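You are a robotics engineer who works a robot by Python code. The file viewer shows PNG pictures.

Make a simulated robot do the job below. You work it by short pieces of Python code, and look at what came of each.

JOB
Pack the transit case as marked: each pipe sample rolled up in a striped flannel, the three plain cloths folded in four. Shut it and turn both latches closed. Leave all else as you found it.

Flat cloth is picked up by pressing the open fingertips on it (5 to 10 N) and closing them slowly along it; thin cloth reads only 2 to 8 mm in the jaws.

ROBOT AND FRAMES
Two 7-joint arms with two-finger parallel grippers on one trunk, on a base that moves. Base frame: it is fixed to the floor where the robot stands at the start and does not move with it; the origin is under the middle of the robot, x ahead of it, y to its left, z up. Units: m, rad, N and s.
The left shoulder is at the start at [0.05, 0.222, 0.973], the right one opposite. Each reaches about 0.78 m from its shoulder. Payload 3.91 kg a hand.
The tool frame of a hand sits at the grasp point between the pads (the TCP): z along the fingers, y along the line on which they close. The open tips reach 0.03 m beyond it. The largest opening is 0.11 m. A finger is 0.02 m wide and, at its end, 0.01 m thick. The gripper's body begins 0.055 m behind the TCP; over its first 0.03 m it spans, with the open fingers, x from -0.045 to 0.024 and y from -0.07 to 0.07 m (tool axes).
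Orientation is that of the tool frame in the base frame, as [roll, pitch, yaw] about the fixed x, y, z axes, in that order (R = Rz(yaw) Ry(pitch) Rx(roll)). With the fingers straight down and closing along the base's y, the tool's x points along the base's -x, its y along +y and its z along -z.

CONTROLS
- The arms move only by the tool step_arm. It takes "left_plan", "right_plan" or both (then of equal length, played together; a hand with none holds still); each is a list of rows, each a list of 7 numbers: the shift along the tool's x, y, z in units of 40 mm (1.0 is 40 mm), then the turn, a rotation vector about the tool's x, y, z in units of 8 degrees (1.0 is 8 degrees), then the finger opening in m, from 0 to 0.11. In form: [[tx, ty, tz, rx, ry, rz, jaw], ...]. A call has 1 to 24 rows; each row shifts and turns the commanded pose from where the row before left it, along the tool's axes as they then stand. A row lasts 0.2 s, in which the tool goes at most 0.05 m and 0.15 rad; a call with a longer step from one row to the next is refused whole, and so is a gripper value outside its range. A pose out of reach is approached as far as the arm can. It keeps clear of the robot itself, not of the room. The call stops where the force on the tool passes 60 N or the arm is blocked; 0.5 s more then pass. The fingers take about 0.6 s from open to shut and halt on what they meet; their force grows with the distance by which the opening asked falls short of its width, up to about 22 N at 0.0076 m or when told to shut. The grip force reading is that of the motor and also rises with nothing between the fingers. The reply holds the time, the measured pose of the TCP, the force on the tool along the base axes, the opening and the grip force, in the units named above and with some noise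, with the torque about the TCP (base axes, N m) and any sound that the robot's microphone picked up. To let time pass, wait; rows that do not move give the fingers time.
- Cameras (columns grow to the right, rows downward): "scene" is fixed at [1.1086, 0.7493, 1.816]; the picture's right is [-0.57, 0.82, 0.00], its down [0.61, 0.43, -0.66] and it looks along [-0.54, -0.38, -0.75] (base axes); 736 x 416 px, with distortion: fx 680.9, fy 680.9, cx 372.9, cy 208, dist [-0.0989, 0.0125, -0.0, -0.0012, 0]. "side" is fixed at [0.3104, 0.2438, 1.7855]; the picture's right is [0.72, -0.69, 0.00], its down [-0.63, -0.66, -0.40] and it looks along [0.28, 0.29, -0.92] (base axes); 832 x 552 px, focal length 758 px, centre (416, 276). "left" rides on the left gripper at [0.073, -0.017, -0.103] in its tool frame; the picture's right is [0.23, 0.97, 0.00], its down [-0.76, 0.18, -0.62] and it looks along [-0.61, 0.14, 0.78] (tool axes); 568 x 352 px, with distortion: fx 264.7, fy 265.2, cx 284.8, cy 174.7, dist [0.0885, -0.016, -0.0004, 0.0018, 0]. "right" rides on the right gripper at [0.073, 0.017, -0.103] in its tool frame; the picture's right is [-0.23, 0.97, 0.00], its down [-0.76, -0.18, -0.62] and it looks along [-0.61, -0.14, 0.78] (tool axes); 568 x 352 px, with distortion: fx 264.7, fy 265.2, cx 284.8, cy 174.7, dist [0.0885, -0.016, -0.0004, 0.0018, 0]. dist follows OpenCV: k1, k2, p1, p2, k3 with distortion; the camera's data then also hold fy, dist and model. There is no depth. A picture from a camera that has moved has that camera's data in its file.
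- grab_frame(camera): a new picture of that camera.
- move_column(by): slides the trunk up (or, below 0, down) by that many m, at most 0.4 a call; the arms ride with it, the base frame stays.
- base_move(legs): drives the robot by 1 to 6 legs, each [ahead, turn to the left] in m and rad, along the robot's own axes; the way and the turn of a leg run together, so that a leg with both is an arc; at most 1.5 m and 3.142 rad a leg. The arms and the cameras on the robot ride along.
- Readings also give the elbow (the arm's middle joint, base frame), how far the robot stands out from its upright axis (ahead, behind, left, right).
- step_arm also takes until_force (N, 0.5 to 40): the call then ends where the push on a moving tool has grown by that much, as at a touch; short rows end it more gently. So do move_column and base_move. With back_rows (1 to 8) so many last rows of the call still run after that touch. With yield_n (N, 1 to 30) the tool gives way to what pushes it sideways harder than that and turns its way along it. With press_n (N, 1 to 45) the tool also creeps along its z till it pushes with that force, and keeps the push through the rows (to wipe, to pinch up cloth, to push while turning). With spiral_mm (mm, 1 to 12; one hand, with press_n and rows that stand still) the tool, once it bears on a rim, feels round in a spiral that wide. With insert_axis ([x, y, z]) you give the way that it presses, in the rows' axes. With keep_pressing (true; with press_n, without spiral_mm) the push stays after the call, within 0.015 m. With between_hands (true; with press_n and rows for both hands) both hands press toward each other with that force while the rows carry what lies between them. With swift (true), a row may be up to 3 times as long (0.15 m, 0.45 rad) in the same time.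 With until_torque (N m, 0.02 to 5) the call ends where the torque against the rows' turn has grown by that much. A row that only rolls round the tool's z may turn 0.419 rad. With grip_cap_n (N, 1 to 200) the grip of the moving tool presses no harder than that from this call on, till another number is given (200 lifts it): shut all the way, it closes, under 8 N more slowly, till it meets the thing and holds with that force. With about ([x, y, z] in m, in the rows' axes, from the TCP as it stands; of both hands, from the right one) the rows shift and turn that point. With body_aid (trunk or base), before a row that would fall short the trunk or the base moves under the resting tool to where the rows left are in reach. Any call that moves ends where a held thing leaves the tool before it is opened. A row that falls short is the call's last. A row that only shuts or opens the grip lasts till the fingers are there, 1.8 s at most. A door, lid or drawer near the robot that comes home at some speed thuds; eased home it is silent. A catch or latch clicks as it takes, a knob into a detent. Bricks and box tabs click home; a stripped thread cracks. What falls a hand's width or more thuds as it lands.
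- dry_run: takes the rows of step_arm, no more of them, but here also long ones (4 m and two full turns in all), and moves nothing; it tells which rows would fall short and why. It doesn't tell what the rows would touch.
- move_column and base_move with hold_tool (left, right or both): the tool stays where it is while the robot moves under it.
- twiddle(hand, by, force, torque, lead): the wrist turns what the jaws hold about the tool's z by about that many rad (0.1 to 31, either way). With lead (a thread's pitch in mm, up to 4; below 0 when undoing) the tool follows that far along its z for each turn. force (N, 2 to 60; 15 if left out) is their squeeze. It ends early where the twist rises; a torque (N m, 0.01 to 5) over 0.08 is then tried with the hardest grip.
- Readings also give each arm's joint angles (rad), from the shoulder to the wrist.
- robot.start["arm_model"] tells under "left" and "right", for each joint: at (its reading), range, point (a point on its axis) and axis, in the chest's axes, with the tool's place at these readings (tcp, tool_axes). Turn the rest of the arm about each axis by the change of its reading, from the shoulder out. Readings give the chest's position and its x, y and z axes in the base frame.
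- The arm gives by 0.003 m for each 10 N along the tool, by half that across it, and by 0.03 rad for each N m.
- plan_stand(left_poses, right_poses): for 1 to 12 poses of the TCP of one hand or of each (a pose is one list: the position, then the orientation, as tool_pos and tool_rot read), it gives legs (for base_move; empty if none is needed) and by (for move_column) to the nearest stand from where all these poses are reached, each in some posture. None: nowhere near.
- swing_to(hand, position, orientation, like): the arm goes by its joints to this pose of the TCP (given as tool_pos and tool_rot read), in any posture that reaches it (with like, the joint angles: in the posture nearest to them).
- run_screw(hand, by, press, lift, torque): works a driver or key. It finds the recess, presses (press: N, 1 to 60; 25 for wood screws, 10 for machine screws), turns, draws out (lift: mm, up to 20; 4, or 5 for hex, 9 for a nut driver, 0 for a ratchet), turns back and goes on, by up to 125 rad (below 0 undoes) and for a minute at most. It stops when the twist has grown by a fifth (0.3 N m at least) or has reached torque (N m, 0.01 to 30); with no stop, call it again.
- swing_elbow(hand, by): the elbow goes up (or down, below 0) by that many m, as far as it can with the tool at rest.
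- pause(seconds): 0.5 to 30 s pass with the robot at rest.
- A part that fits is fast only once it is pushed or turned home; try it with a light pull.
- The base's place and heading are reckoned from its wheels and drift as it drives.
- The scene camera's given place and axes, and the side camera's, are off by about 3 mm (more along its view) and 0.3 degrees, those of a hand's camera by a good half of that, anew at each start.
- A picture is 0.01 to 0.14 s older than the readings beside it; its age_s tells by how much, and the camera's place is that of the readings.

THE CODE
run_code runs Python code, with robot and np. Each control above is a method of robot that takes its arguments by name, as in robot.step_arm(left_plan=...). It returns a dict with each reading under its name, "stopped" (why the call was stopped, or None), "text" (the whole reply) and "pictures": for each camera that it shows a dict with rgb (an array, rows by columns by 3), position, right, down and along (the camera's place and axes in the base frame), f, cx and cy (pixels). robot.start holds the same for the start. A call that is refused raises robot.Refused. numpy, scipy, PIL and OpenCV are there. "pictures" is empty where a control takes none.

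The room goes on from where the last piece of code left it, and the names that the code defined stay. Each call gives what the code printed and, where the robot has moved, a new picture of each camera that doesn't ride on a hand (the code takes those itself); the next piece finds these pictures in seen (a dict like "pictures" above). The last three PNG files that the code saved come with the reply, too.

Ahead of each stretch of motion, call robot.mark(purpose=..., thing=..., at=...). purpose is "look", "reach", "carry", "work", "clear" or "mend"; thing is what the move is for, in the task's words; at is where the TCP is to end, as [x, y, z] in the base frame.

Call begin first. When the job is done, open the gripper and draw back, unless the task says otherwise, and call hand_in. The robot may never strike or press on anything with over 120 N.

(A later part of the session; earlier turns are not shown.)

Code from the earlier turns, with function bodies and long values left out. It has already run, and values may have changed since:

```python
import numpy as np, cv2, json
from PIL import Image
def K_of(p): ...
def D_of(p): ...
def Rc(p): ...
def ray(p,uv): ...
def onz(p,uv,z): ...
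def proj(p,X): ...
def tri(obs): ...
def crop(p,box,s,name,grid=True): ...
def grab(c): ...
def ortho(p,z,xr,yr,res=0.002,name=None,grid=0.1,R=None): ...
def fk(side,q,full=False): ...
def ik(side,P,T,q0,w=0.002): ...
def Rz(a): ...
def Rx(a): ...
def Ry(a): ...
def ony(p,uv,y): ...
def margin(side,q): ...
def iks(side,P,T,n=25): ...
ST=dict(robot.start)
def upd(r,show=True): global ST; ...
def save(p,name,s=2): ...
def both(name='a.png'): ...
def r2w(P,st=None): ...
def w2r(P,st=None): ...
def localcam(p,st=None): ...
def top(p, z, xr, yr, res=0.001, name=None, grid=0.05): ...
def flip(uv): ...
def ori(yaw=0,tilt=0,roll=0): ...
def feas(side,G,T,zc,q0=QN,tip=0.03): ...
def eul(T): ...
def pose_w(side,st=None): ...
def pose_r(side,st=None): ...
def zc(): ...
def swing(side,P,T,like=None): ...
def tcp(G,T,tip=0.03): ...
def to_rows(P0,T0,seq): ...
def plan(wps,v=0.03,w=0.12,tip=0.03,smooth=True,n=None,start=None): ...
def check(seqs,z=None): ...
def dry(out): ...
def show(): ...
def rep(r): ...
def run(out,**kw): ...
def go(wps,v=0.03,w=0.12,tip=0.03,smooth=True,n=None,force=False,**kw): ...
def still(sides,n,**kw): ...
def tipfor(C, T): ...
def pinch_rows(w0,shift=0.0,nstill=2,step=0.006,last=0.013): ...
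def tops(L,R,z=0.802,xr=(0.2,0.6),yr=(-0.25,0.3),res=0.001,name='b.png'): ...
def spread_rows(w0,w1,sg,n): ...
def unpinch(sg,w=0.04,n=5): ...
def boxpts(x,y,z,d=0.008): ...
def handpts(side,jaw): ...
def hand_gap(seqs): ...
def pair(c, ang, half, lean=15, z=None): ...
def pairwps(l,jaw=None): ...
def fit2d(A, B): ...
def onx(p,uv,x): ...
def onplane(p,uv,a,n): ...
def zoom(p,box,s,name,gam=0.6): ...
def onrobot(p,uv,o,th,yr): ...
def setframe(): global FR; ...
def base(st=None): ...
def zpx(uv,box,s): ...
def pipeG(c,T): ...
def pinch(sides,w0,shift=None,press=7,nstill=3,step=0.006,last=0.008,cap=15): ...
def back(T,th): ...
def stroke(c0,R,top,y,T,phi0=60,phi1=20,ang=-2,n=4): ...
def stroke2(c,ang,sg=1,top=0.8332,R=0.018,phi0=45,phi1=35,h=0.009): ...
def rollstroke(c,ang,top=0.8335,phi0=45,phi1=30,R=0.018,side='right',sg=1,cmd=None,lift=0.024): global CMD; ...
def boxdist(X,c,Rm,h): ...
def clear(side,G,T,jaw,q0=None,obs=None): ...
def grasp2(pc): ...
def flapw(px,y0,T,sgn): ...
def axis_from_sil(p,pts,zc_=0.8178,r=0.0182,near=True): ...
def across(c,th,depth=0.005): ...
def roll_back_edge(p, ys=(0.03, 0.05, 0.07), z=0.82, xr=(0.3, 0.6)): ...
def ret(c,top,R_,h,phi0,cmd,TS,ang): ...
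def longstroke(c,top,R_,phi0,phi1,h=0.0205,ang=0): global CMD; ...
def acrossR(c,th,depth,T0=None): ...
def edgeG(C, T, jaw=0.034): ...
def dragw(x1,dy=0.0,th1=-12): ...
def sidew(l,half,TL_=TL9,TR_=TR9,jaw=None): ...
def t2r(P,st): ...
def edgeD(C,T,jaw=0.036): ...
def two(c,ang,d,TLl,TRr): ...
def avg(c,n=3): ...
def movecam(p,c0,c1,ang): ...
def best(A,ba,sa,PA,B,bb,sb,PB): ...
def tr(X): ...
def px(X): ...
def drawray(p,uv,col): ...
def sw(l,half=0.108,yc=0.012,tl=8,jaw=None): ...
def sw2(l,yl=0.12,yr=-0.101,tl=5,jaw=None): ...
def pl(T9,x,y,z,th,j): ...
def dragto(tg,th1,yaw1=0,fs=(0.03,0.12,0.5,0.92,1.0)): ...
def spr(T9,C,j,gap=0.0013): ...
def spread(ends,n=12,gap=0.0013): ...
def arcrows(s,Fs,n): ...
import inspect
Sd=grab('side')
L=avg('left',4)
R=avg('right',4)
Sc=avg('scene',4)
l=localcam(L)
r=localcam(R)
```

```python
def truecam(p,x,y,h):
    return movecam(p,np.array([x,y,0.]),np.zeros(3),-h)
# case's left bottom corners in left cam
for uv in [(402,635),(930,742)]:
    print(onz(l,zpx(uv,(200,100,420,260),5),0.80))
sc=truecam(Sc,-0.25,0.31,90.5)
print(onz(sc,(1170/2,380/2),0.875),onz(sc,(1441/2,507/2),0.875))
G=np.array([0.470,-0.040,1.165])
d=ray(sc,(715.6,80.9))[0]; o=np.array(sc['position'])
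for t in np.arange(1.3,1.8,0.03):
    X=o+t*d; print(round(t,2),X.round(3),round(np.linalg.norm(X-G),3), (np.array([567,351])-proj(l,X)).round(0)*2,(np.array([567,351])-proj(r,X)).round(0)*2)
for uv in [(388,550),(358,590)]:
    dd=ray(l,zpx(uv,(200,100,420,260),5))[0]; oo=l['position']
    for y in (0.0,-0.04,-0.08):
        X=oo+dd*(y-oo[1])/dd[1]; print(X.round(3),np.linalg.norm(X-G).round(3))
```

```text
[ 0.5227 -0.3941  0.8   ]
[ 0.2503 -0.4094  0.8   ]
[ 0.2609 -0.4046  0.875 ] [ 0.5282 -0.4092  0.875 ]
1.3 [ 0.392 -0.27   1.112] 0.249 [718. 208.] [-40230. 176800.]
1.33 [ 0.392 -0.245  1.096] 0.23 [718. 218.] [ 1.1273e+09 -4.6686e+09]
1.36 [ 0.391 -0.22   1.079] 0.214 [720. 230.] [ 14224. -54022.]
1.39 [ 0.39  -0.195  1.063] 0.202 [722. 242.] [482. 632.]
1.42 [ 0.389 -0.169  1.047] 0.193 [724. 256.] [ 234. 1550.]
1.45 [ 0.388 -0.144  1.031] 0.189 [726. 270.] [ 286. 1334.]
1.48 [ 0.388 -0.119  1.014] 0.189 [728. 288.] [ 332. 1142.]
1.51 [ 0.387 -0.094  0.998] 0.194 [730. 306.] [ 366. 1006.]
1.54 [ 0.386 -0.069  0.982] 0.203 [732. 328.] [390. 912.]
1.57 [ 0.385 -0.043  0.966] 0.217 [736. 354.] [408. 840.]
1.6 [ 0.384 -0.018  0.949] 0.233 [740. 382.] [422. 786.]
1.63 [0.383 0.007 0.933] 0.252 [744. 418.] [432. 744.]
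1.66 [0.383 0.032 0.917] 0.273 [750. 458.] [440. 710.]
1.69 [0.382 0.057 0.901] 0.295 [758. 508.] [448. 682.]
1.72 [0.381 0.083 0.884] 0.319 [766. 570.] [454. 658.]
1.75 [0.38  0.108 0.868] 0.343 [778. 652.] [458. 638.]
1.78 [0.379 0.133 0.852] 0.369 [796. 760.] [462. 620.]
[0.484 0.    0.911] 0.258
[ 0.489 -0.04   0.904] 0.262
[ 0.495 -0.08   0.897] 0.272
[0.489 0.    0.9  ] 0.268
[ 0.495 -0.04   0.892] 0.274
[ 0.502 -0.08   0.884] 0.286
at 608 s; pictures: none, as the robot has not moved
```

```python
def seqof(s,wps,start=None):
    out,seqs=plan({s:wps},v=0.03,w=0.12,start=start); return seqs
qL=np.array(ST['left_joint angles']); qR=np.array(ST['right_joint angles'])
def path_ik(s,wps,z,q0=None,start=None):
    seq=seqof(s,wps,start)[s]; q=np.array(ST[s+'_joint angles']) if q0 is None else q0; worst=0; mm=9
    z0=zc()
    for i,(P,T,j) in enumerate(seq):
        zz=z0+(z-z0)*min(1,(i+1)/6)
        q,e=ik(s,P-[0,0,zz],T,q,w=0.001); worst=max(worst,e); mm=min(mm,margin(s,q).min())
    pts=fk(s,q,True)[2]
    return round(worst,4),round(mm,2),q.round(2),'elbow',(pts[3]+[0,0,z]).round(2),'wrist',(pts[5]+[0,0,z]).round(2)
for z in (1.22,1.1,1.0):
    for zt in (1.08,1.16):
        for yaw in (-90,-60):
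            for tl in (115,135):
                print(z,zt,yaw,tl,path_ik('left',[([0.43,0.0,zt],ori(yaw,tl))],z))
        for tl in (22,40):
            print('   R',z,zt,tl,path_ik('right',[([0.43,-0.02,zt+0.27],ori(5,tl))],z))
```

```text
1.22 1.08 -90 115 (np.float64(0.0), np.float64(0.1), array([ 0.49,  0.52, -0.75,  1.55,  2.77, -1.  , -1.83]), 'elbow', array([0.19, 0.36, 0.99]), 'wrist', array([0.43, 0.2 , 0.99]))
1.22 1.08 -90 135 (np.float64(0.0), np.float64(0.05), array([ 0.37,  0.23, -0.58,  1.33,  2.81, -1.27, -1.95]), 'elbow', array([0.17, 0.28, 0.95]), 'wrist', array([0.43, 0.16, 0.92]))
1.22 1.08 -60 115 (np.float64(0.0), np.float64(0.28), array([ 0.1 ,  0.42, -0.53,  1.92,  2.59, -0.46, -2.03]), 'elbow', array([0.09, 0.33, 0.95]), 'wrist', array([0.33, 0.17, 0.99]))
1.22 1.08 -60 135 (np.float64(0.0), np.float64(0.05), array([ 0.09,  0.17, -0.47,  1.63,  2.81, -0.89, -2.37]), 'elbow', array([0.09, 0.26, 0.93]), 'wrist', array([0.35, 0.13, 0.92]))
   R 1.22 1.08 22 (np.float64(0.0), np.float64(0.36), array([ 2.53,  0.22, -1.75,  1.31,  2.14, -1.65,  0.99]), 'elbow', array([ 0.22, -0.27,  1.46]), 'wrist', array([ 0.35, -0.03,  1.55]))
   R 1.22 1.08 40 (np.float64(0.0), np.float64(0.39), array([ 2.58,  0.34, -1.71,  1.65,  1.88, -1.46,  1.21]), 'elbow', array([ 0.21, -0.3 ,  1.46]), 'wrist', array([ 0.29, -0.03,  1.52]))
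1.22 1.16 -90 115 (np.float64(0.0), np.float64(0.1), array([ 0.59,  0.57, -0.72,  1.73,  2.76, -0.84, -1.65]), 'elbow', array([0.21, 0.37, 1.01]), 'wrist', array([0.43, 0.2 , 1.07]))
1.22 1.16 -90 135 (np.float64(0.0), np.float64(0.05), array([ 0.41,  0.28, -0.55,  1.57,  2.81, -1.04, -1.81]), 'elbow', array([0.18, 0.29, 0.96]), 'wrist', array([0.43, 0.16, 1.  ]))
1.22 1.16 -60 115 (np.float64(0.0), np.float64(0.35), array([ 0.27,  0.54, -0.6 ,  2.11,  2.48, -0.21, -1.75]), 'elbow', array([0.14, 0.36, 0.97]), 'wrist', array([0.33, 0.17, 1.07]))
1.22 1.16 -60 135 (np.float64(0.0), np.float64(0.1), array([ 0.14,  0.2 , -0.47,  1.86,  2.77, -0.63, -2.23]), 'elbow', array([0.11, 0.27, 0.93]), 'wrist', array([0.35, 0.13, 1.  ]))
   R 1.22 1.16 22 (np.float64(0.0), np.float64(0.15), array([ 2.59,  0.07, -1.73,  0.89,  2.17, -1.86,  0.79]), 'elbow', array([ 0.21, -0.22,  1.47]), 'wrist', array([ 0.35, -0.03,  1.63]))
   R 1.22 1.16 40 (np.float64(0.0), np.float64(0.31), array([ 2.66,  0.25, -1.69,  1.33,  1.97, -1.59,  1.01]), 'elbow', array([ 0.19, -0.28,  1.48]), 'wrist', array([ 0.29, -0.03,  1.6 ]))
1.1 1.08 -90 115 (np.float64(0.0), np.float64(0.12), array([ 0.65,  0.59, -0.7 ,  1.79,  2.74, -0.77, -1.54]), 'elbow', array([0.22, 0.38, 0.91]), 'wrist', array([0.43, 0.2 , 0.99]))
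1.1 1.08 -90 135 (np.float64(0.0), np.float64(0.05), array([ 0.45,  0.3 , -0.54,  1.66,  2.81, -0.94, -1.74]), 'elbow', array([0.19, 0.3 , 0.85]), 'wrist', array([0.43, 0.16, 0.92]))
1.1 1.08 -60 115 (np.float64(0.0), np.float64(0.33), array([ 0.41,  0.61, -0.66,  2.18,  2.35, -0.08, -1.49]), 'elbow', array([0.17, 0.38, 0.88]), 'wrist', array([0.33, 0.17, 0.99]))
1.1 1.08 -60 135 (np.float64(0.0), np.float64(0.2), array([ 0.18,  0.19, -0.45,  1.96,  2.66, -0.52, -2.09]), 'elbow', array([0.12, 0.27, 0.81]), 'wrist', array([0.35, 0.13, 0.92]))
   R 1.1 1.08 22 (np.float64(0.0), np.float64(0.05), array([ 2.65, -0.11, -1.93,  0.51,  2.32, -1.96,  0.57]), 'elbow', array([ 0.19, -0.17,  1.36]), 'wrist', array([ 0.35, -0.03,  1.55]))
   R 1.1 1.08 40 (np.float64(0.0), np.float64(0.27), array([ 2.7 ,  0.17, -1.71,  1.12,  2.01, -1.66,  0.88]), 'elbow', array([ 0.18, -0.25,  1.37]), 'wrist', array([ 0.29, -0.03,  1.52]))
1.1 1.16 -90 115 (np.float64(0.0), np.float64(0.15), array([ 0.83,  0.61, -0.69,  1.86,  2.72, -0.65, -1.33]), 'elbow', array([0.25, 0.38, 0.94]), 'wrist', array([0.43, 0.2 , 1.07]))
1.1 1.16 -90 135 (np.float64(0.0), np.float64(0.05), array([ 0.59,  0.32, -0.53,  1.79,  2.81, -0.74, -1.6 ]), 'elbow', array([0.22, 0.31, 0.87]), 'wrist', array([0.43, 0.16, 1.  ]))
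1.1 1.16 -60 115 (np.float64(0.0), np.float64(0.25), array([ 0.92,  0.82, -0.98,  2.26,  2.33,  0.23, -1.12]), 'elbow', array([0.23, 0.43, 0.98]), 'wrist', array([0.33, 0.17, 1.07]))
1.1 1.16 -60 135 (np.float64(0.0), np.float64(0.25), array([ 0.37,  0.23, -0.49,  2.09,  2.53, -0.26, -1.83]), 'elbow', array([0.17, 0.28, 0.83]), 'wrist', array([0.35, 0.13, 1.  ]))
   R 1.1 1.16 22 (np.float64(0.0435), np.float64(0.05), array([ 2.75, -0.23, -2.48,  0.24,  2.81, -1.96,  0.37]), 'elbow', array([ 0.17, -0.14,  1.36]), 'wrist', array([ 0.31, -0.05,  1.59]))
   R 1.1 1.16 40 (np.float64(0.0), np.float64(0.12), array([ 2.72, -0.18, -1.73,  0.32,  1.99, -1.89,  0.48]), 'elbow', array([ 0.17, -0.15,  1.36]), 'wrist', array([ 0.29, -0.03,  1.6 ]))
1.0 1.08 -90 115 (np.float64(0.0), np.float64(0.17), array([ 0.87,  0.61, -0.68,  1.87,  2.69, -0.63, -1.26]), 'elbow', array([0.25, 0.38, 0.85]), 'wrist', array([0.43, 0.2 , 0.99]))
1.0 1.08 -90 135 (np.float64(0.0), np.float64(0.05), array([ 0.63,  0.33, -0.53,  1.81,  2.81, -0.69, -1.57]), 'elbow', array([0.23, 0.31, 0.78]), 'wrist', array([0.43, 0.16, 0.92]))
1.0 1.08 -60 115 (np.float64(0.0), np.float64(0.25), array([ 1.14,  0.88, -1.15,  2.27,  2.27,  0.32, -0.95]), 'elbow', array([0.24, 0.44, 0.92]), 'wrist', array([0.33, 0.17, 0.99]))
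1.0 1.08 -60 135 (np.float64(0.0), np.float64(0.32), array([ 0.42,  0.24, -0.49,  2.11,  2.4 , -0.2 , -1.67]), 'elbow', array([0.19, 0.28, 0.74]), 'wrist', array([0.35, 0.13, 0.92]))
   R 1.0 1.08 22 (np.float64(0.0562), np.float64(0.05), array([ 2.76, -0.23, -2.49,  0.2 ,  2.81, -1.96,  0.36]), 'elbow', array([ 0.17, -0.14,  1.26]), 'wrist', array([ 0.3 , -0.05,  1.5 ]))
   R 1.0 1.08 40 (np.float64(0.011), np.float64(0.09), array([ 2.72, -0.25, -1.72,  0.14,  1.96, -1.91,  0.38]), 'elbow', array([ 0.17, -0.13,  1.26]), 'wrist', array([ 0.28, -0.04,  1.51]))
1.0 1.16 -90 115 (np.float64(0.0), np.float64(0.22), array([ 1.1 ,  0.6 , -0.69,  1.84,  2.65, -0.55, -1.04]), 'elbow', array([0.28, 0.38, 0.9 ]), 'wrist', array([0.43, 0.2 , 1.07]))
1.0 1.16 -90 135 (np.float64(0.0), np.float64(0.06), array([ 0.83,  0.34, -0.54,  1.84,  2.8 , -0.52, -1.41]), 'elbow', array([0.27, 0.31, 0.82]), 'wrist', array([0.43, 0.16, 1.  ]))
1.0 1.16 -60 115 (np.float64(0.0001), np.float64(0.28), array([ 0.92,  0.51, -0.54,  2.24,  0.77, -0.48,  0.47]), 'elbow', array([0.27, 0.36, 0.85]), 'wrist', array([0.33, 0.17, 1.07]))
1.0 1.16 -60 135 (np.float64(0.0), np.float64(0.35), array([ 0.79,  0.42, -0.66,  2.15,  2.27,  0.12, -1.27]), 'elbow', array([0.26, 0.33, 0.82]), 'wrist', array([0.35, 0.13, 1.  ]))
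   R 1.0 1.16 22 (np.float64(0.1091), np.float64(0.05), array([ 2.8 , -0.21, -2.33,  0.14,  2.65, -1.9 ,  0.34]), 'elbow', array([ 0.16, -0.15,  1.27]), 'wrist', array([ 0.27, -0.07,  1.53]))
   R 1.0 1.16 40 (np.float64(0.0635), np.float64(0.05), array([ 2.79, -0.22, -1.71,  0.14,  1.94, -1.81,  0.35]), 'elbow', array([ 0.15, -0.14,  1.27]), 'wrist', array([ 0.25, -0.06,  1.53]))
at 608 s; pictures: none, as the robot has not moved
```

```python
wps={'right':[([0.46,-0.05,1.32],ori(65,22)),([0.45,-0.06,1.40],ori(25,22))],
     'left':[([0.445,0.13,1.015],ori(-80,88),0.06),([0.426,0.012,1.088],ori(-70,125),0.06)]}
out,seqs=plan(wps,v=0.018,w=0.09)
print(len(out['left']),check(seqs),hand_gap(seqs).min()); d=dry(out); print(d)
if 'every row is in reach' in d:
    robot.mark(purpose='mend',thing='green cloth',at=r2w(seqs['left'][-1][0]).tolist())
    run(out)
    L,R=both('a.png')
```

```text
17 {'right': (np.float64(0.0), np.float64(0.26), array([ 2.5 ,  0.29, -1.68,  1.11,  2.15, -1.74,  0.47])), 'left': (np.float64(0.0), np.float64(0.05), array([ 0.18,  0.41, -0.55,  1.74,  2.81, -0.79, -2.13]))} 0.272
every row is in reach
t 611.4 stopped None zc 1.22 ["left joints allow a turn about the tool's z of: [1.222, -5.061]", "right joints allow a turn about the tool's z of: [2.793, -3.491]"]
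   left tip [0.4254 0.0113 1.0872] z-axis [ 0.28 -0.77  0.57] y-axis [0.94 0.34 0.  ] F [ 0.3 -2.5  0.9] jaw 0.0589 0.1 q [ 0.09  0.23 -0.35  1.74  2.48 -0.88 -1.89]
   right tip [ 0.4498 -0.0591  1.4001] z-axis [ 0.34  0.16 -0.93] y-axis [-0.42  0.91  0.  ] F [ 1.5 -1.6 -3.1] jaw 0.0022 13.3 q [ 2.49  0.29 -1.67  1.1   2.15 -1.75  0.48]
at 611 s; pictures: scene, side, a.png
```

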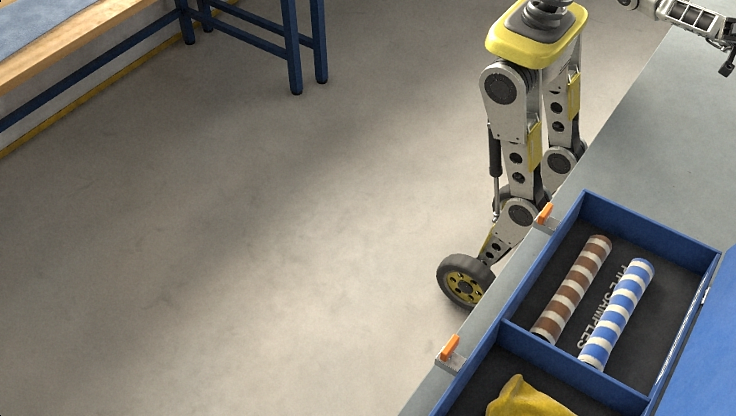

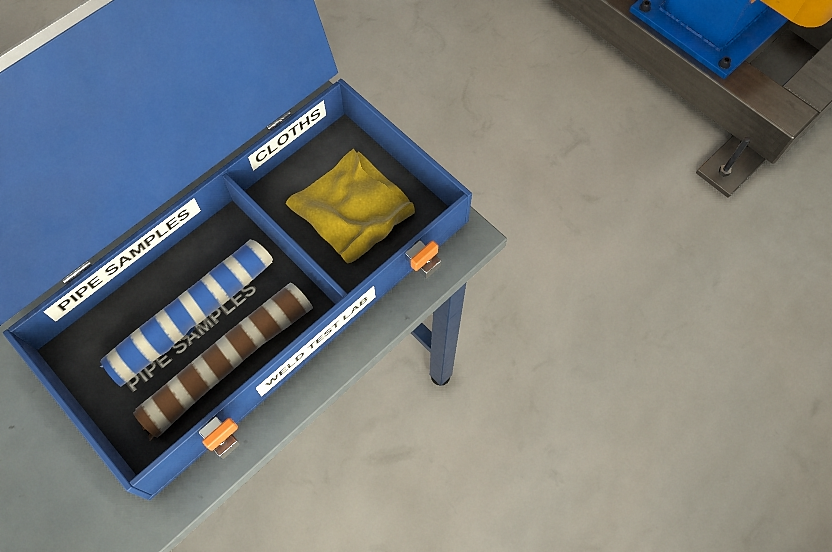

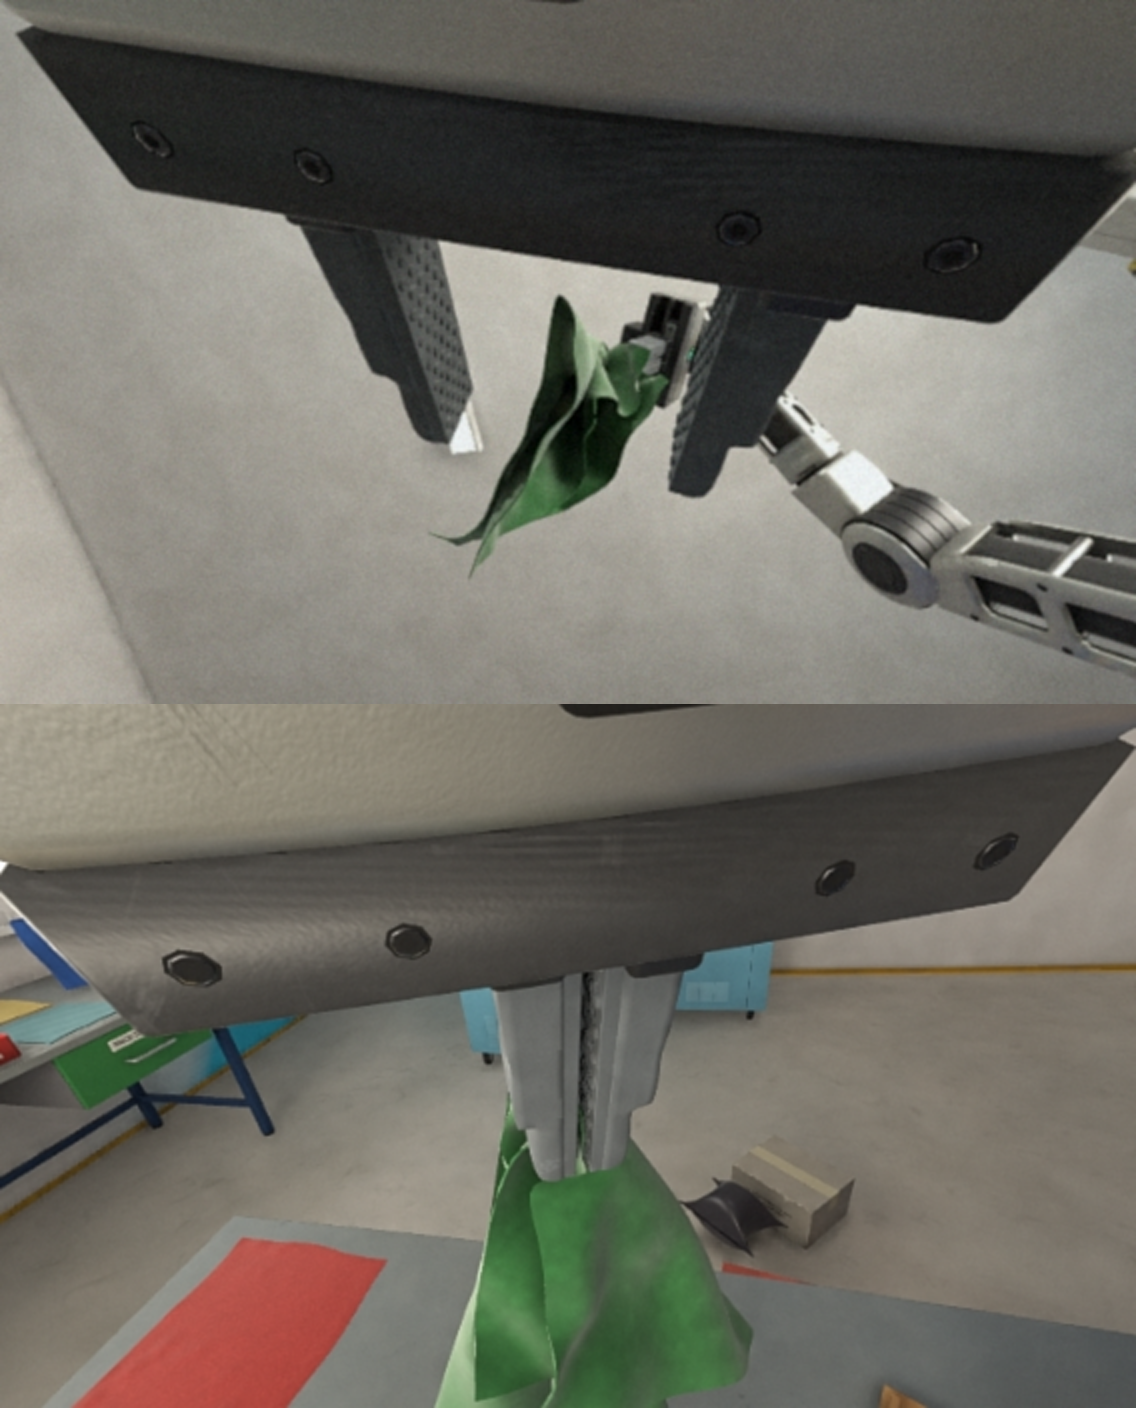

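```python
l0=l
import time
for i in range(3):
    L=grab('left'); im=L['rgb'].astype(int); m=(im[...,1]-im[...,0]>12)&(im[...,1]-im[...,2]>12); ys,xs=np.nonzero(m); print(xs.mean(),ys.mean(),len(xs)); time.sleep(0.3)
L=avg('left',3); l=localcam(L)
box=(190,130,360,300); zoom(L,box,6,'a.png',0.7)
l0m=movecam(l0,np.array([0.4702,-0.0397,1.1649]),np.array([0.4498,-0.0591,1.4001]),-70)
for nm,uv0,uv1 in [('B',(388,550),(430,533)),('C',(358,590),(470,578))]:
    print(nm,tri([(l0m,zpx(uv0,(200,100,420,260),5)),(l,flip(uv1))]))
scm=movecam(sc,np.array([0.4702,-0.0397,1.1649]),np.array([0.4498,-0.0591,1.4001]),-70)
print('E1',tri([(scm,(715.6,80.9)),(l,flip((560,297)))]))
```

```text
277.1731664726426 137.4898137369034 3436
277.3052538890519 137.30877604931024 3407
277.37811387900354 137.12752075919335 3372
B (array([ 0.5115, -0.0493,  1.1486]), [array([ 1.3, -0.8]), array([-1. ,  1.8])])
C (array([ 0.4916, -0.0648,  1.1348]), [array([ 0.3, -0.2]), array([-0.3,  0.5])])
E1 (array([0.4403, 0.0337, 1.1849]), [array([-1.9, -1.2]), array([ 0.4, -5.1])])
at 613 s; pictures: a.png
```

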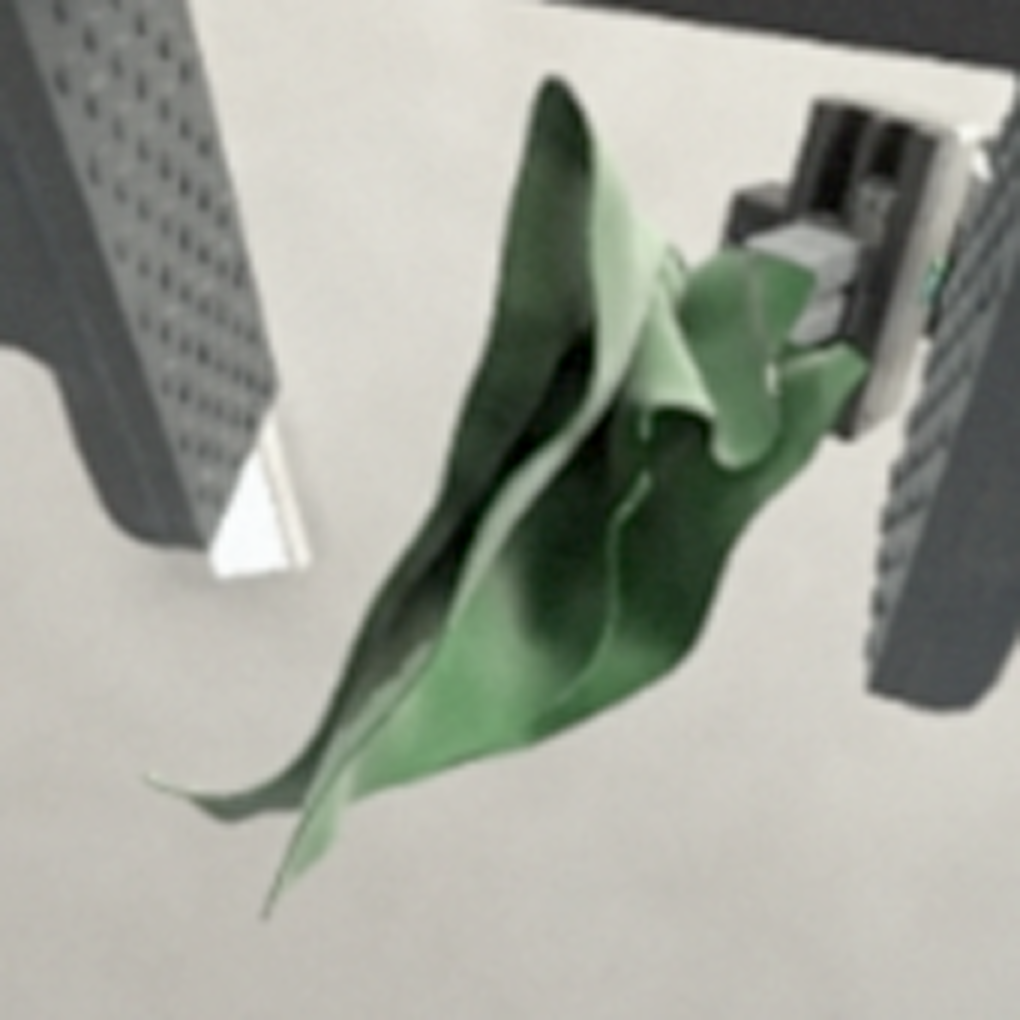

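```python
Cc=np.array([0.4916,-0.0648,1.1348]); yaw=-62
u=np.array([np.cos(np.radians(yaw)),np.sin(np.radians(yaw)),0]); n=np.array([-u[1],u[0],0]); ez=np.array([0,0,1.])
for tl in (140,147,153):
    T=ori(yaw,tl); f=T[:,2]
    Gg=Cc+0.0016*u+0.030*ez+0.008*n
    out,seqs=plan({'left':[(Gg-0.055*f,T,0.078),(Gg+0.015*f,T)]},v=0.016,w=0.08)
    print(tl,check(seqs),dry(out))
    q=check(seqs)['left'][2]; print([ (p+[0,0,zc()]).round(2) for p in fk('left',q,True)[2][3:]])
```

```text
140 {'left': (np.float64(0.0), np.float64(0.21), array([ 0.37, -0.19, -0.34,  1.4 ,  2.5 , -0.85, -2.14]))} every row is in reach
[array([0.17, 0.16, 0.96]), array([0.26, 0.12, 0.96]), array([0.44, 0.05, 1.01]), array([0.45, 0.02, 1.05])]
147 {'left': (np.float64(0.0), np.float64(0.14), array([ 0.4 , -0.26, -0.3 ,  1.28,  2.58, -1.  , -2.25]))} every row is in reach
[array([0.18, 0.14, 0.96]), array([0.27, 0.1 , 0.96]), array([0.45, 0.04, 0.99]), array([0.46, 0.01, 1.04])]
153 {'left': (np.float64(0.0), np.float64(0.08), array([ 0.44, -0.32, -0.26,  1.16,  2.64, -1.13, -2.33]))} every row is in reach
[array([0.19, 0.12, 0.97]), array([0.27, 0.09, 0.96]), array([0.46, 0.02, 0.98]), array([ 0.47, -0.  ,  1.03])]
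at 613 s; pictures: scene, side
```

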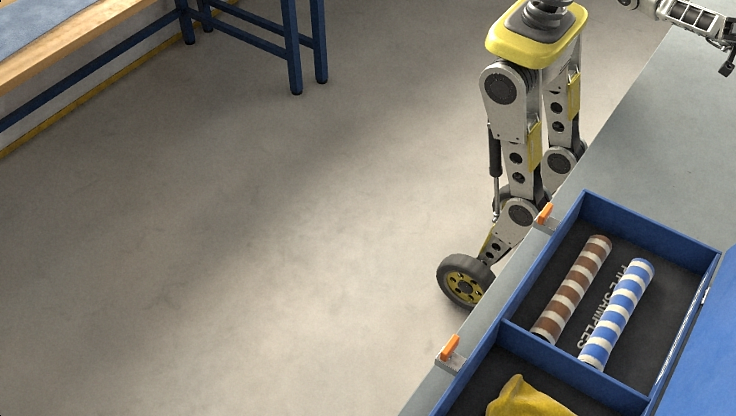

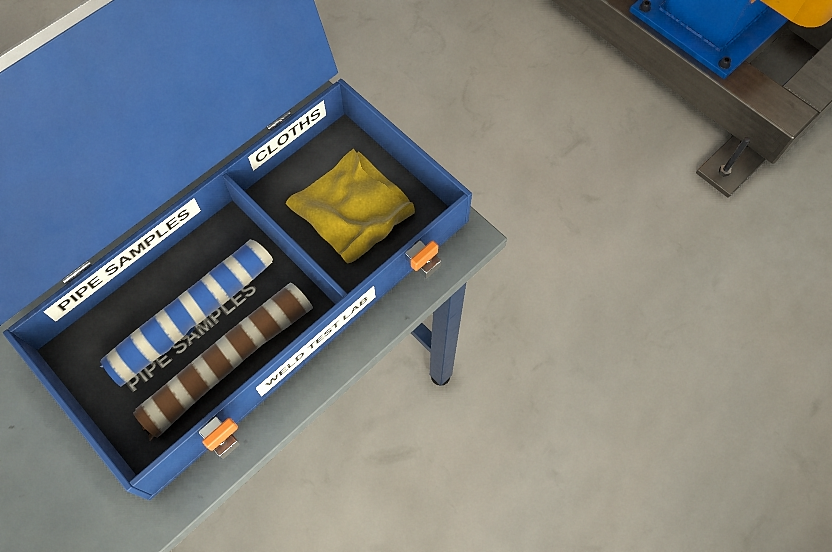

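```python
Tg=ori(yaw,150); f=Tg[:,2]
Gg=Cc+0.0016*u+0.030*ez+0.008*n
l1=l
go({'left':[(Gg-0.045*f,Tg,0.078)]},v=0.016,w=0.08)
time.sleep(0.5)
L=avg('left',3); l=localcam(L)
box=(170,100,400,330); zoom(L,box,4,'a.png',0.7)
for X in ([0.5115,-0.0493,1.1486],Cc):
    p=np.array([567,351])-proj(l,X); print((p-box[:2]+0.5)*4)
```

```text
t 615.3 stopped None zc 1.221 ["left joints allow a turn about the tool's z of: [0.0, -5.411]"]
   left tip [ 0.4884 -0.0422  1.126 ] z-axis [ 0.23 -0.44  0.87] y-axis [ 0.88  0.47 -0.  ] F [-2.7 -3.9  0.1] jaw 0.0778 0.0 q [ 0.37 -0.14 -0.4   1.18  2.82 -1.16 -2.4 ]
   right tip [ 0.4498 -0.0589  1.4   ] z-axis [ 0.34  0.16 -0.93] y-axis [-0.42  0.91  0.  ] F [ 0.8 -3.4 -2.4] jaw 0.0022 13.2 q [ 2.49  0.29 -1.67  1.11  2.15 -1.75  0.48]
[339.7738 561.1337]
[476.0623 636.1557]
at 616 s; pictures: scene, side, a.png
```

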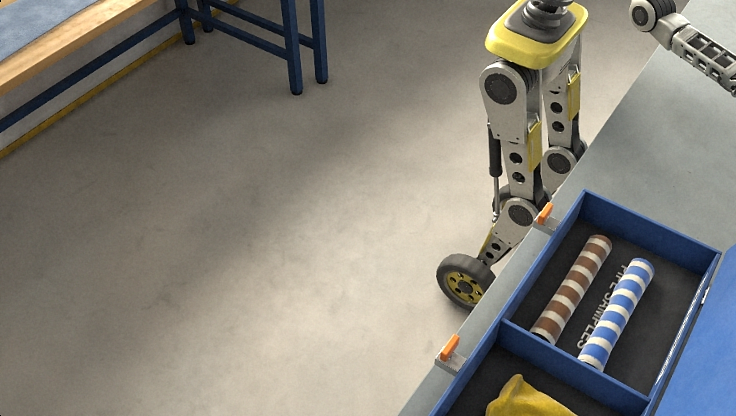

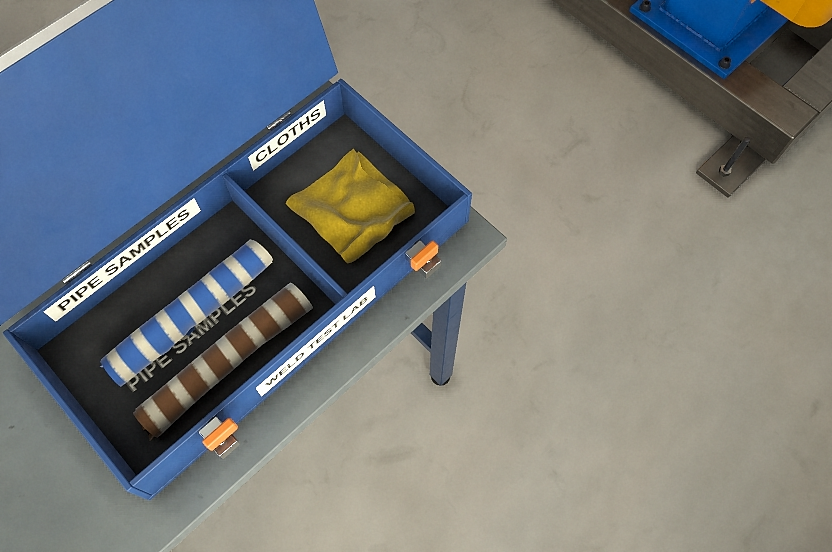

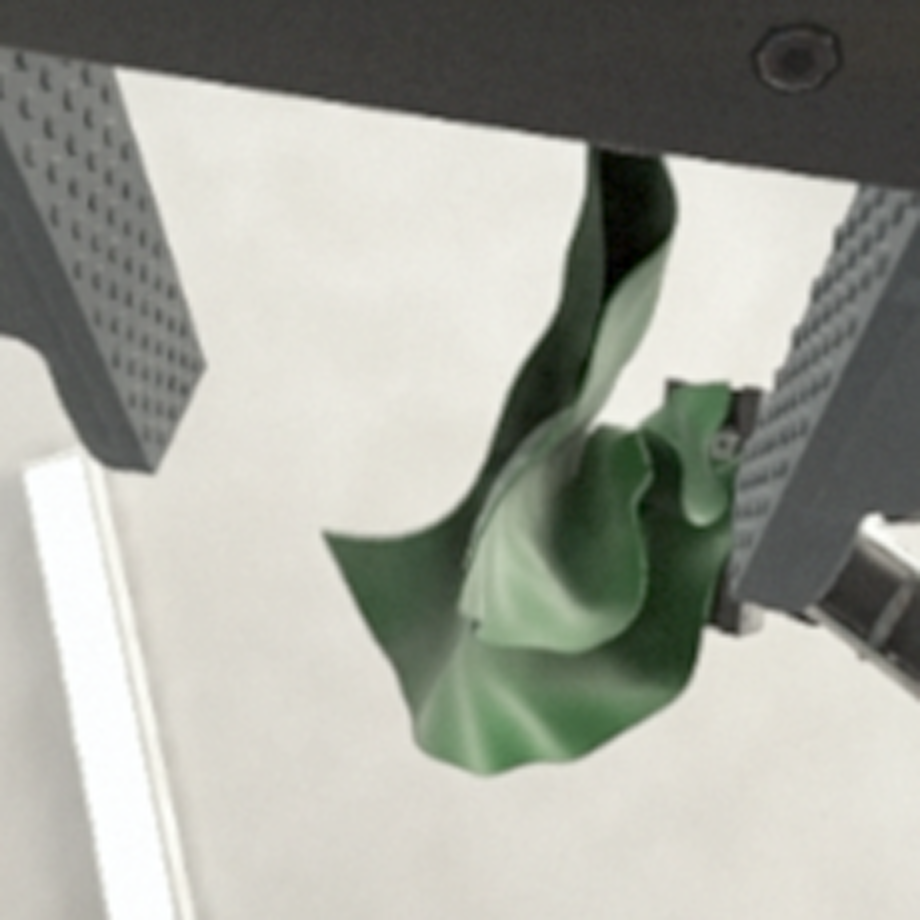

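```python
b1=(190,130,360,300)
for nm,uv0,uv1,uv2 in [('B',(388,550),(145,776),(324,533)),('C',(358,590),(264,920),(475,626))]:
    X,e=tri([(l0m,zpx(uv0,(200,100,420,260),5)),(l1,zpx(uv1,b1,6)),(l,zpx(uv2,box,4))]); print(nm,X,e,'u,n,z',np.round([(X-Cc)@u,(X-Cc)@n,(X-Cc)[2]],4))
    X,e=tri([(l1,zpx(uv1,b1,6)),(l,zpx(uv2,box,4))]); print(nm,X,e,'u,n,z',np.round([(X-Cc)@u,(X-Cc)@n,(X-Cc)[2]],4))
X,e=tri([(l0m,zpx((322,445),(200,100,420,260),5)),(l1,zpx((232,820),b1,6)),(l,zpx((420,742),box,4))]); print('knee',X,e,np.round([(X-Cc)@u,(X-Cc)@n,(X-Cc)[2]],4))
```

```text
B [ 0.5137 -0.0453  1.1507] [array([-1.3,  0.2]), array([ 0.4, -0.4]), array([ 0.2, -1.6])] u,n,z [-0.0068  0.0287  0.0159]
B [ 0.513  -0.0445  1.1501] [array([0.2, 0.1]), array([-0.3, -0.1])] u,n,z [-0.0079  0.0285  0.0153]
C [ 0.4925 -0.0629  1.1364] [array([-0.9,  0.6]), array([-0.5, -2.2]), array([2. , 0.9])] u,n,z [-0.0013  0.0017  0.0016]
C [ 0.4928 -0.0632  1.1387] [array([-1.3, -0.6]), array([1.9, 0.8])] u,n,z [-0.0009  0.0018  0.0039]
knee [ 0.5109 -0.073   1.169 ] [array([3. , 1.4]), array([-3.1, -7. ]), array([ 4.5, 14.2])] [0.0163 0.0132 0.0342]
at 616 s; pictures: none, as the robot has not moved
```

```python
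Gg=Cc+0.001*u+0.029*ez+0.004*n
go({'left':[(Gg+0.010*f+0.004*n,Tg,0.07),(Gg+0.010*f+0.002*n,Tg,0.046),(Gg+0.004*f,Tg,0.02),(Gg,Tg,0.0)]},v=0.008,n=14)
still(['left'],2)
L=avg('left',3); l=localcam(L)
zoom(L,box,4,'a.png',0.7)
```

```text
t 619.4 stopped None zc 1.221 ["left joints allow a turn about the tool's z of: [0.0, -5.411]"]
   left tip [ 0.4957 -0.0645  1.1639] z-axis [ 0.24 -0.44  0.87] y-axis [0.88 0.47 0.  ] F [-0.3 -4.3  0.8] jaw 0.0368 0.1 q [ 0.42 -0.18 -0.44  1.22  2.83 -1.05 -2.43]
   right tip [ 0.4499 -0.0592  1.3999] z-axis [ 0.34  0.16 -0.93] y-axis [-0.42  0.91  0.  ] F [ 0.4 -3.6 -2.1] jaw 0.0022 12.8 q [ 2.49  0.29 -1.67  1.11  2.15 -1.75  0.48]
t 620.3 stopped None zc 1.221 ["left joints allow a turn about the tool's z of: [0.0, -5.411]"]
   left tip [ 0.4959 -0.0646  1.1638] z-axis [ 0.24 -0.44  0.87] y-axis [0.88 0.47 0.  ] F [-0.9 -4.2  1.1] jaw 0.0102 10.8 q [ 0.42 -0.18 -0.43  1.22  2.83 -1.05 -2.42]
   right tip [ 0.4499 -0.0591  1.3999] z-axis [ 0.34  0.16 -0.93] y-axis [-0.42  0.91  0.  ] F [ 0.5 -3.5 -2. ] jaw 0.0022 13.2 q [ 2.49  0.29 -1.67  1.11  2.15 -1.75  0.48]
at 620 s; pictures: scene, side, a.png
```

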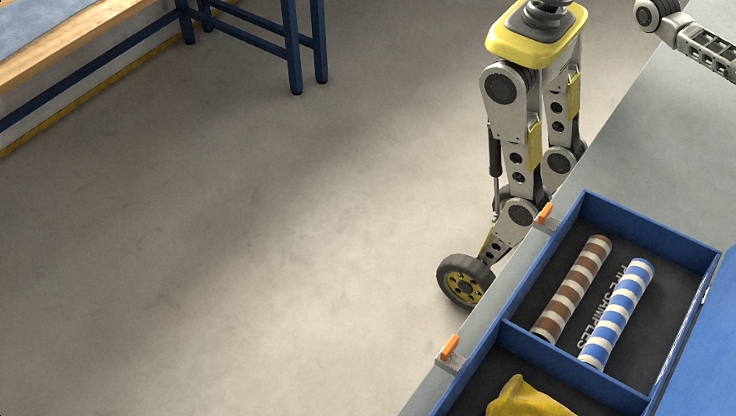

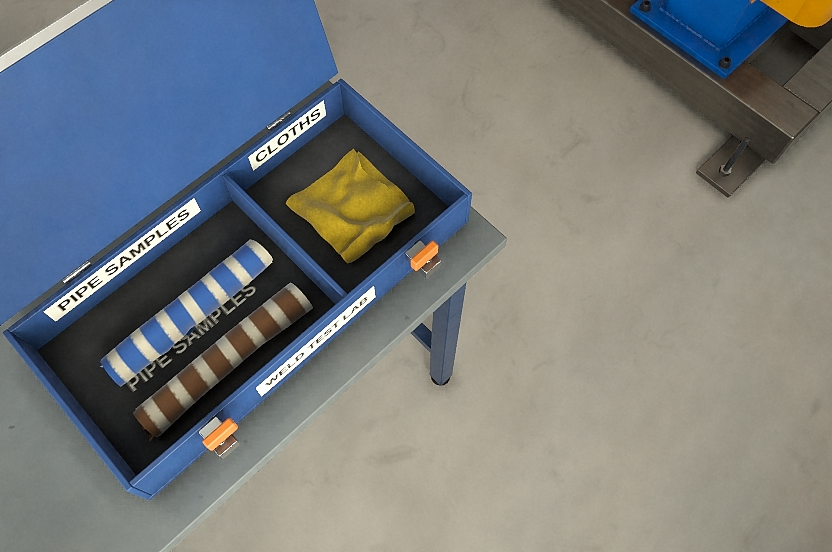

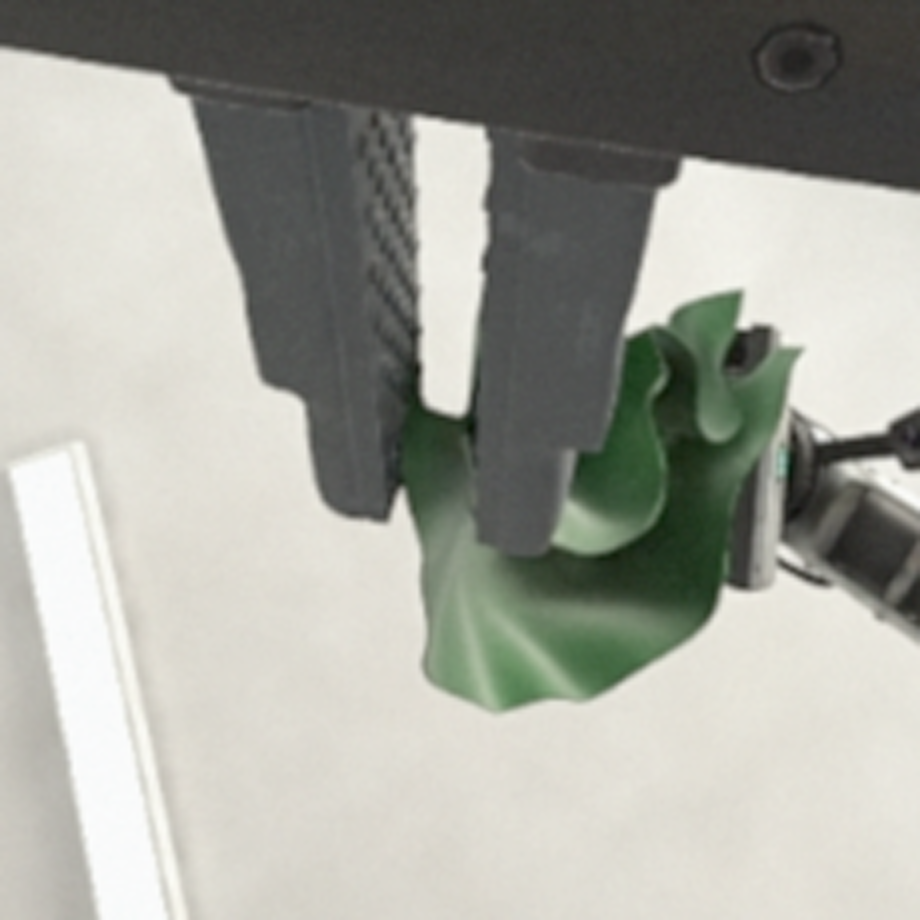

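```python
r=robot.grab_frame(camera='left'); print(r.get('left_opening'),r.get('left_grip_force'),r.get('t'))
L=avg('left',5); zoom(L,(240,170,330,260),10,'a.png',0.5)
```

```text
None None None
at 620 s; pictures: a.png
```

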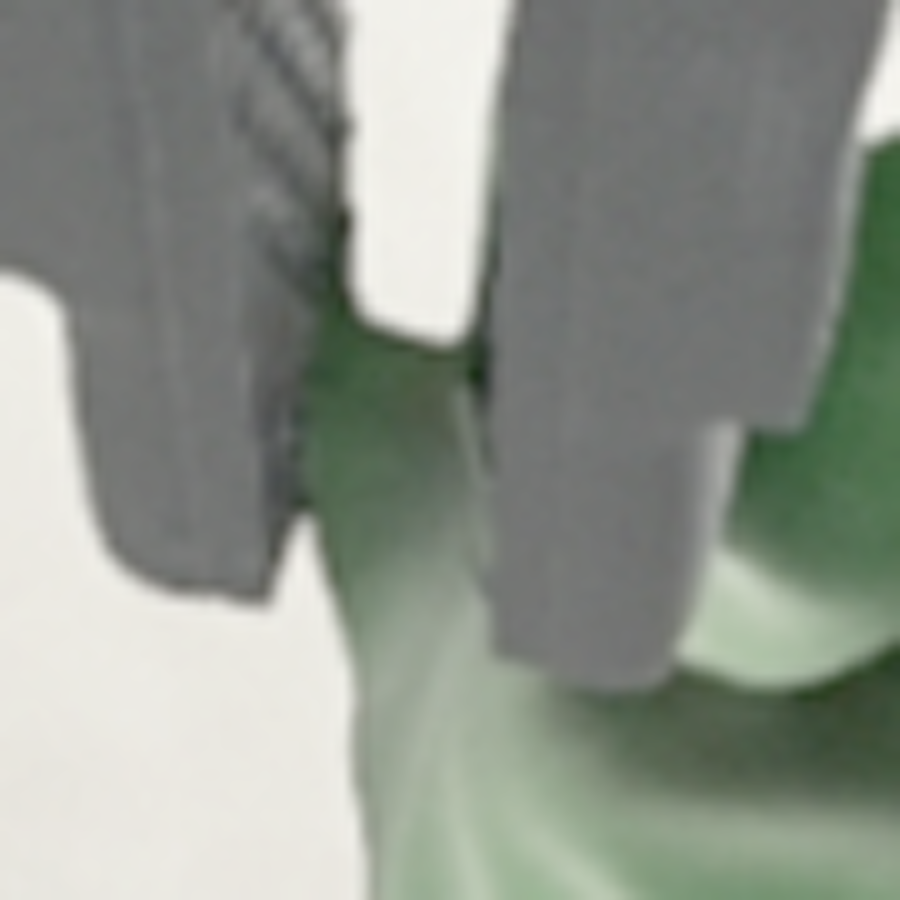

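```python
still(['left'],3,grip_cap_n=200)
L=avg('left',5); zoom(L,(240,170,330,260),10,'a.png',0.5)
```

```text
t 621.0 stopped None zc 1.221 ["left joints allow a turn about the tool's z of: [0.0, -5.411]"]
   left tip [ 0.496  -0.0646  1.1637] z-axis [ 0.24 -0.44  0.87] y-axis [0.88 0.47 0.  ] F [-0.8 -4.2  1.1] jaw 0.0086 17.3 q [ 0.42 -0.18 -0.43  1.22  2.83 -1.05 -2.42]
   right tip [ 0.4499 -0.0592  1.3999] z-axis [ 0.34  0.16 -0.93] y-axis [-0.42  0.91  0.  ] F [ 0.4 -3.3 -2. ] jaw 0.0022 13.1 q [ 2.49  0.29 -1.67  1.11  2.15 -1.75  0.48]
at 621 s; pictures: scene, side, a.png
```

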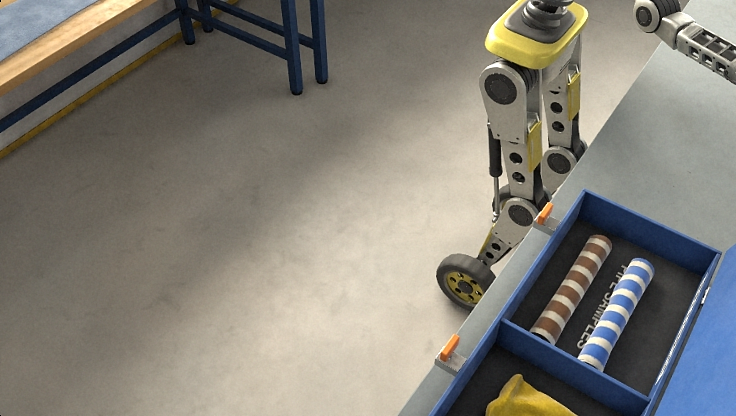

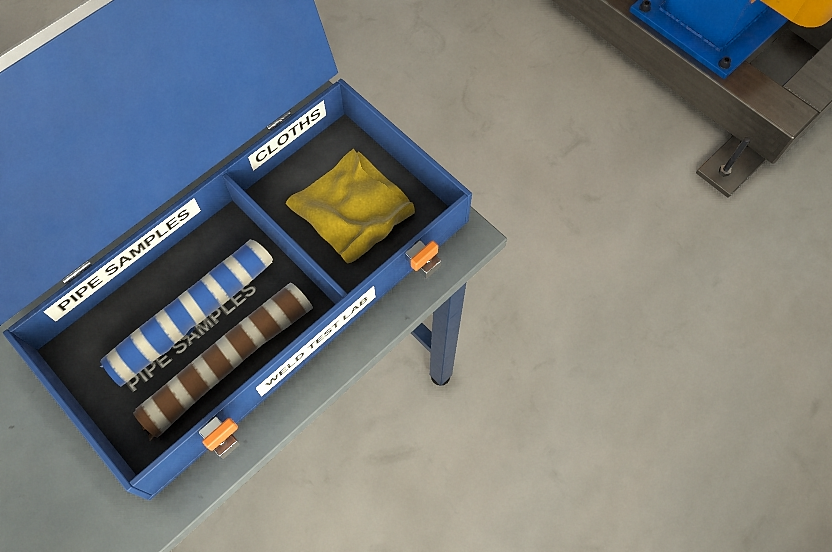

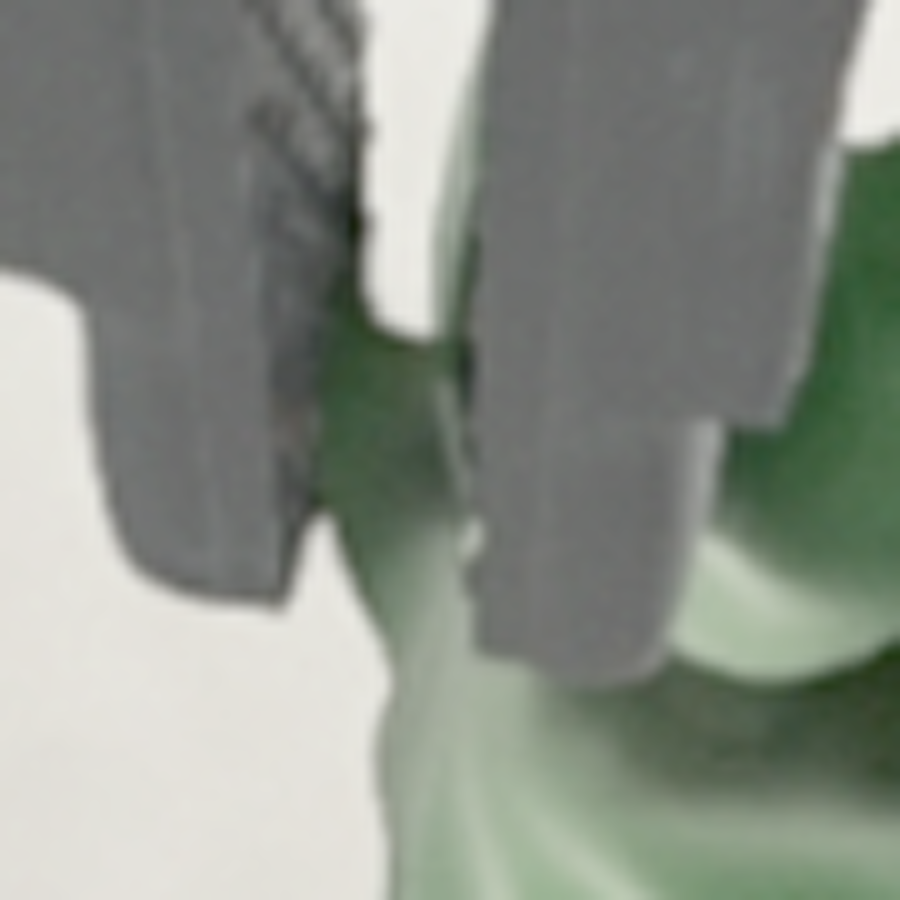

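```python
go({'left':[(Gg+0.002*f,Tg,0.04),(Gg+0.016*f+0.002*n-0.002*u,Tg,0.042)]},v=0.008,n=4)
L=avg('left',3); zoom(L,box,4,'a.png',0.6)
```

```text
t 622.2 stopped None zc 1.221 ["left joints allow a turn about the tool's z of: [0.0, -5.411]"]
   left tip [ 0.5001 -0.0683  1.1777] z-axis [ 0.23 -0.44  0.87] y-axis [0.89 0.47 0.  ] F [-0.9 -3.2 -0.5] jaw 0.0416 0.1 q [ 0.45 -0.18 -0.43  1.23  2.82 -1.02 -2.4 ]
   right tip [ 0.4499 -0.0592  1.3999] z-axis [ 0.34  0.16 -0.93] y-axis [-0.42  0.91  0.  ] F [ 0.3 -3.3 -1.9] jaw 0.0022 13.6 q [ 2.49  0.29 -1.67  1.11  2.15 -1.75  0.48]
at 622 s; pictures: scene, side, a.png
```

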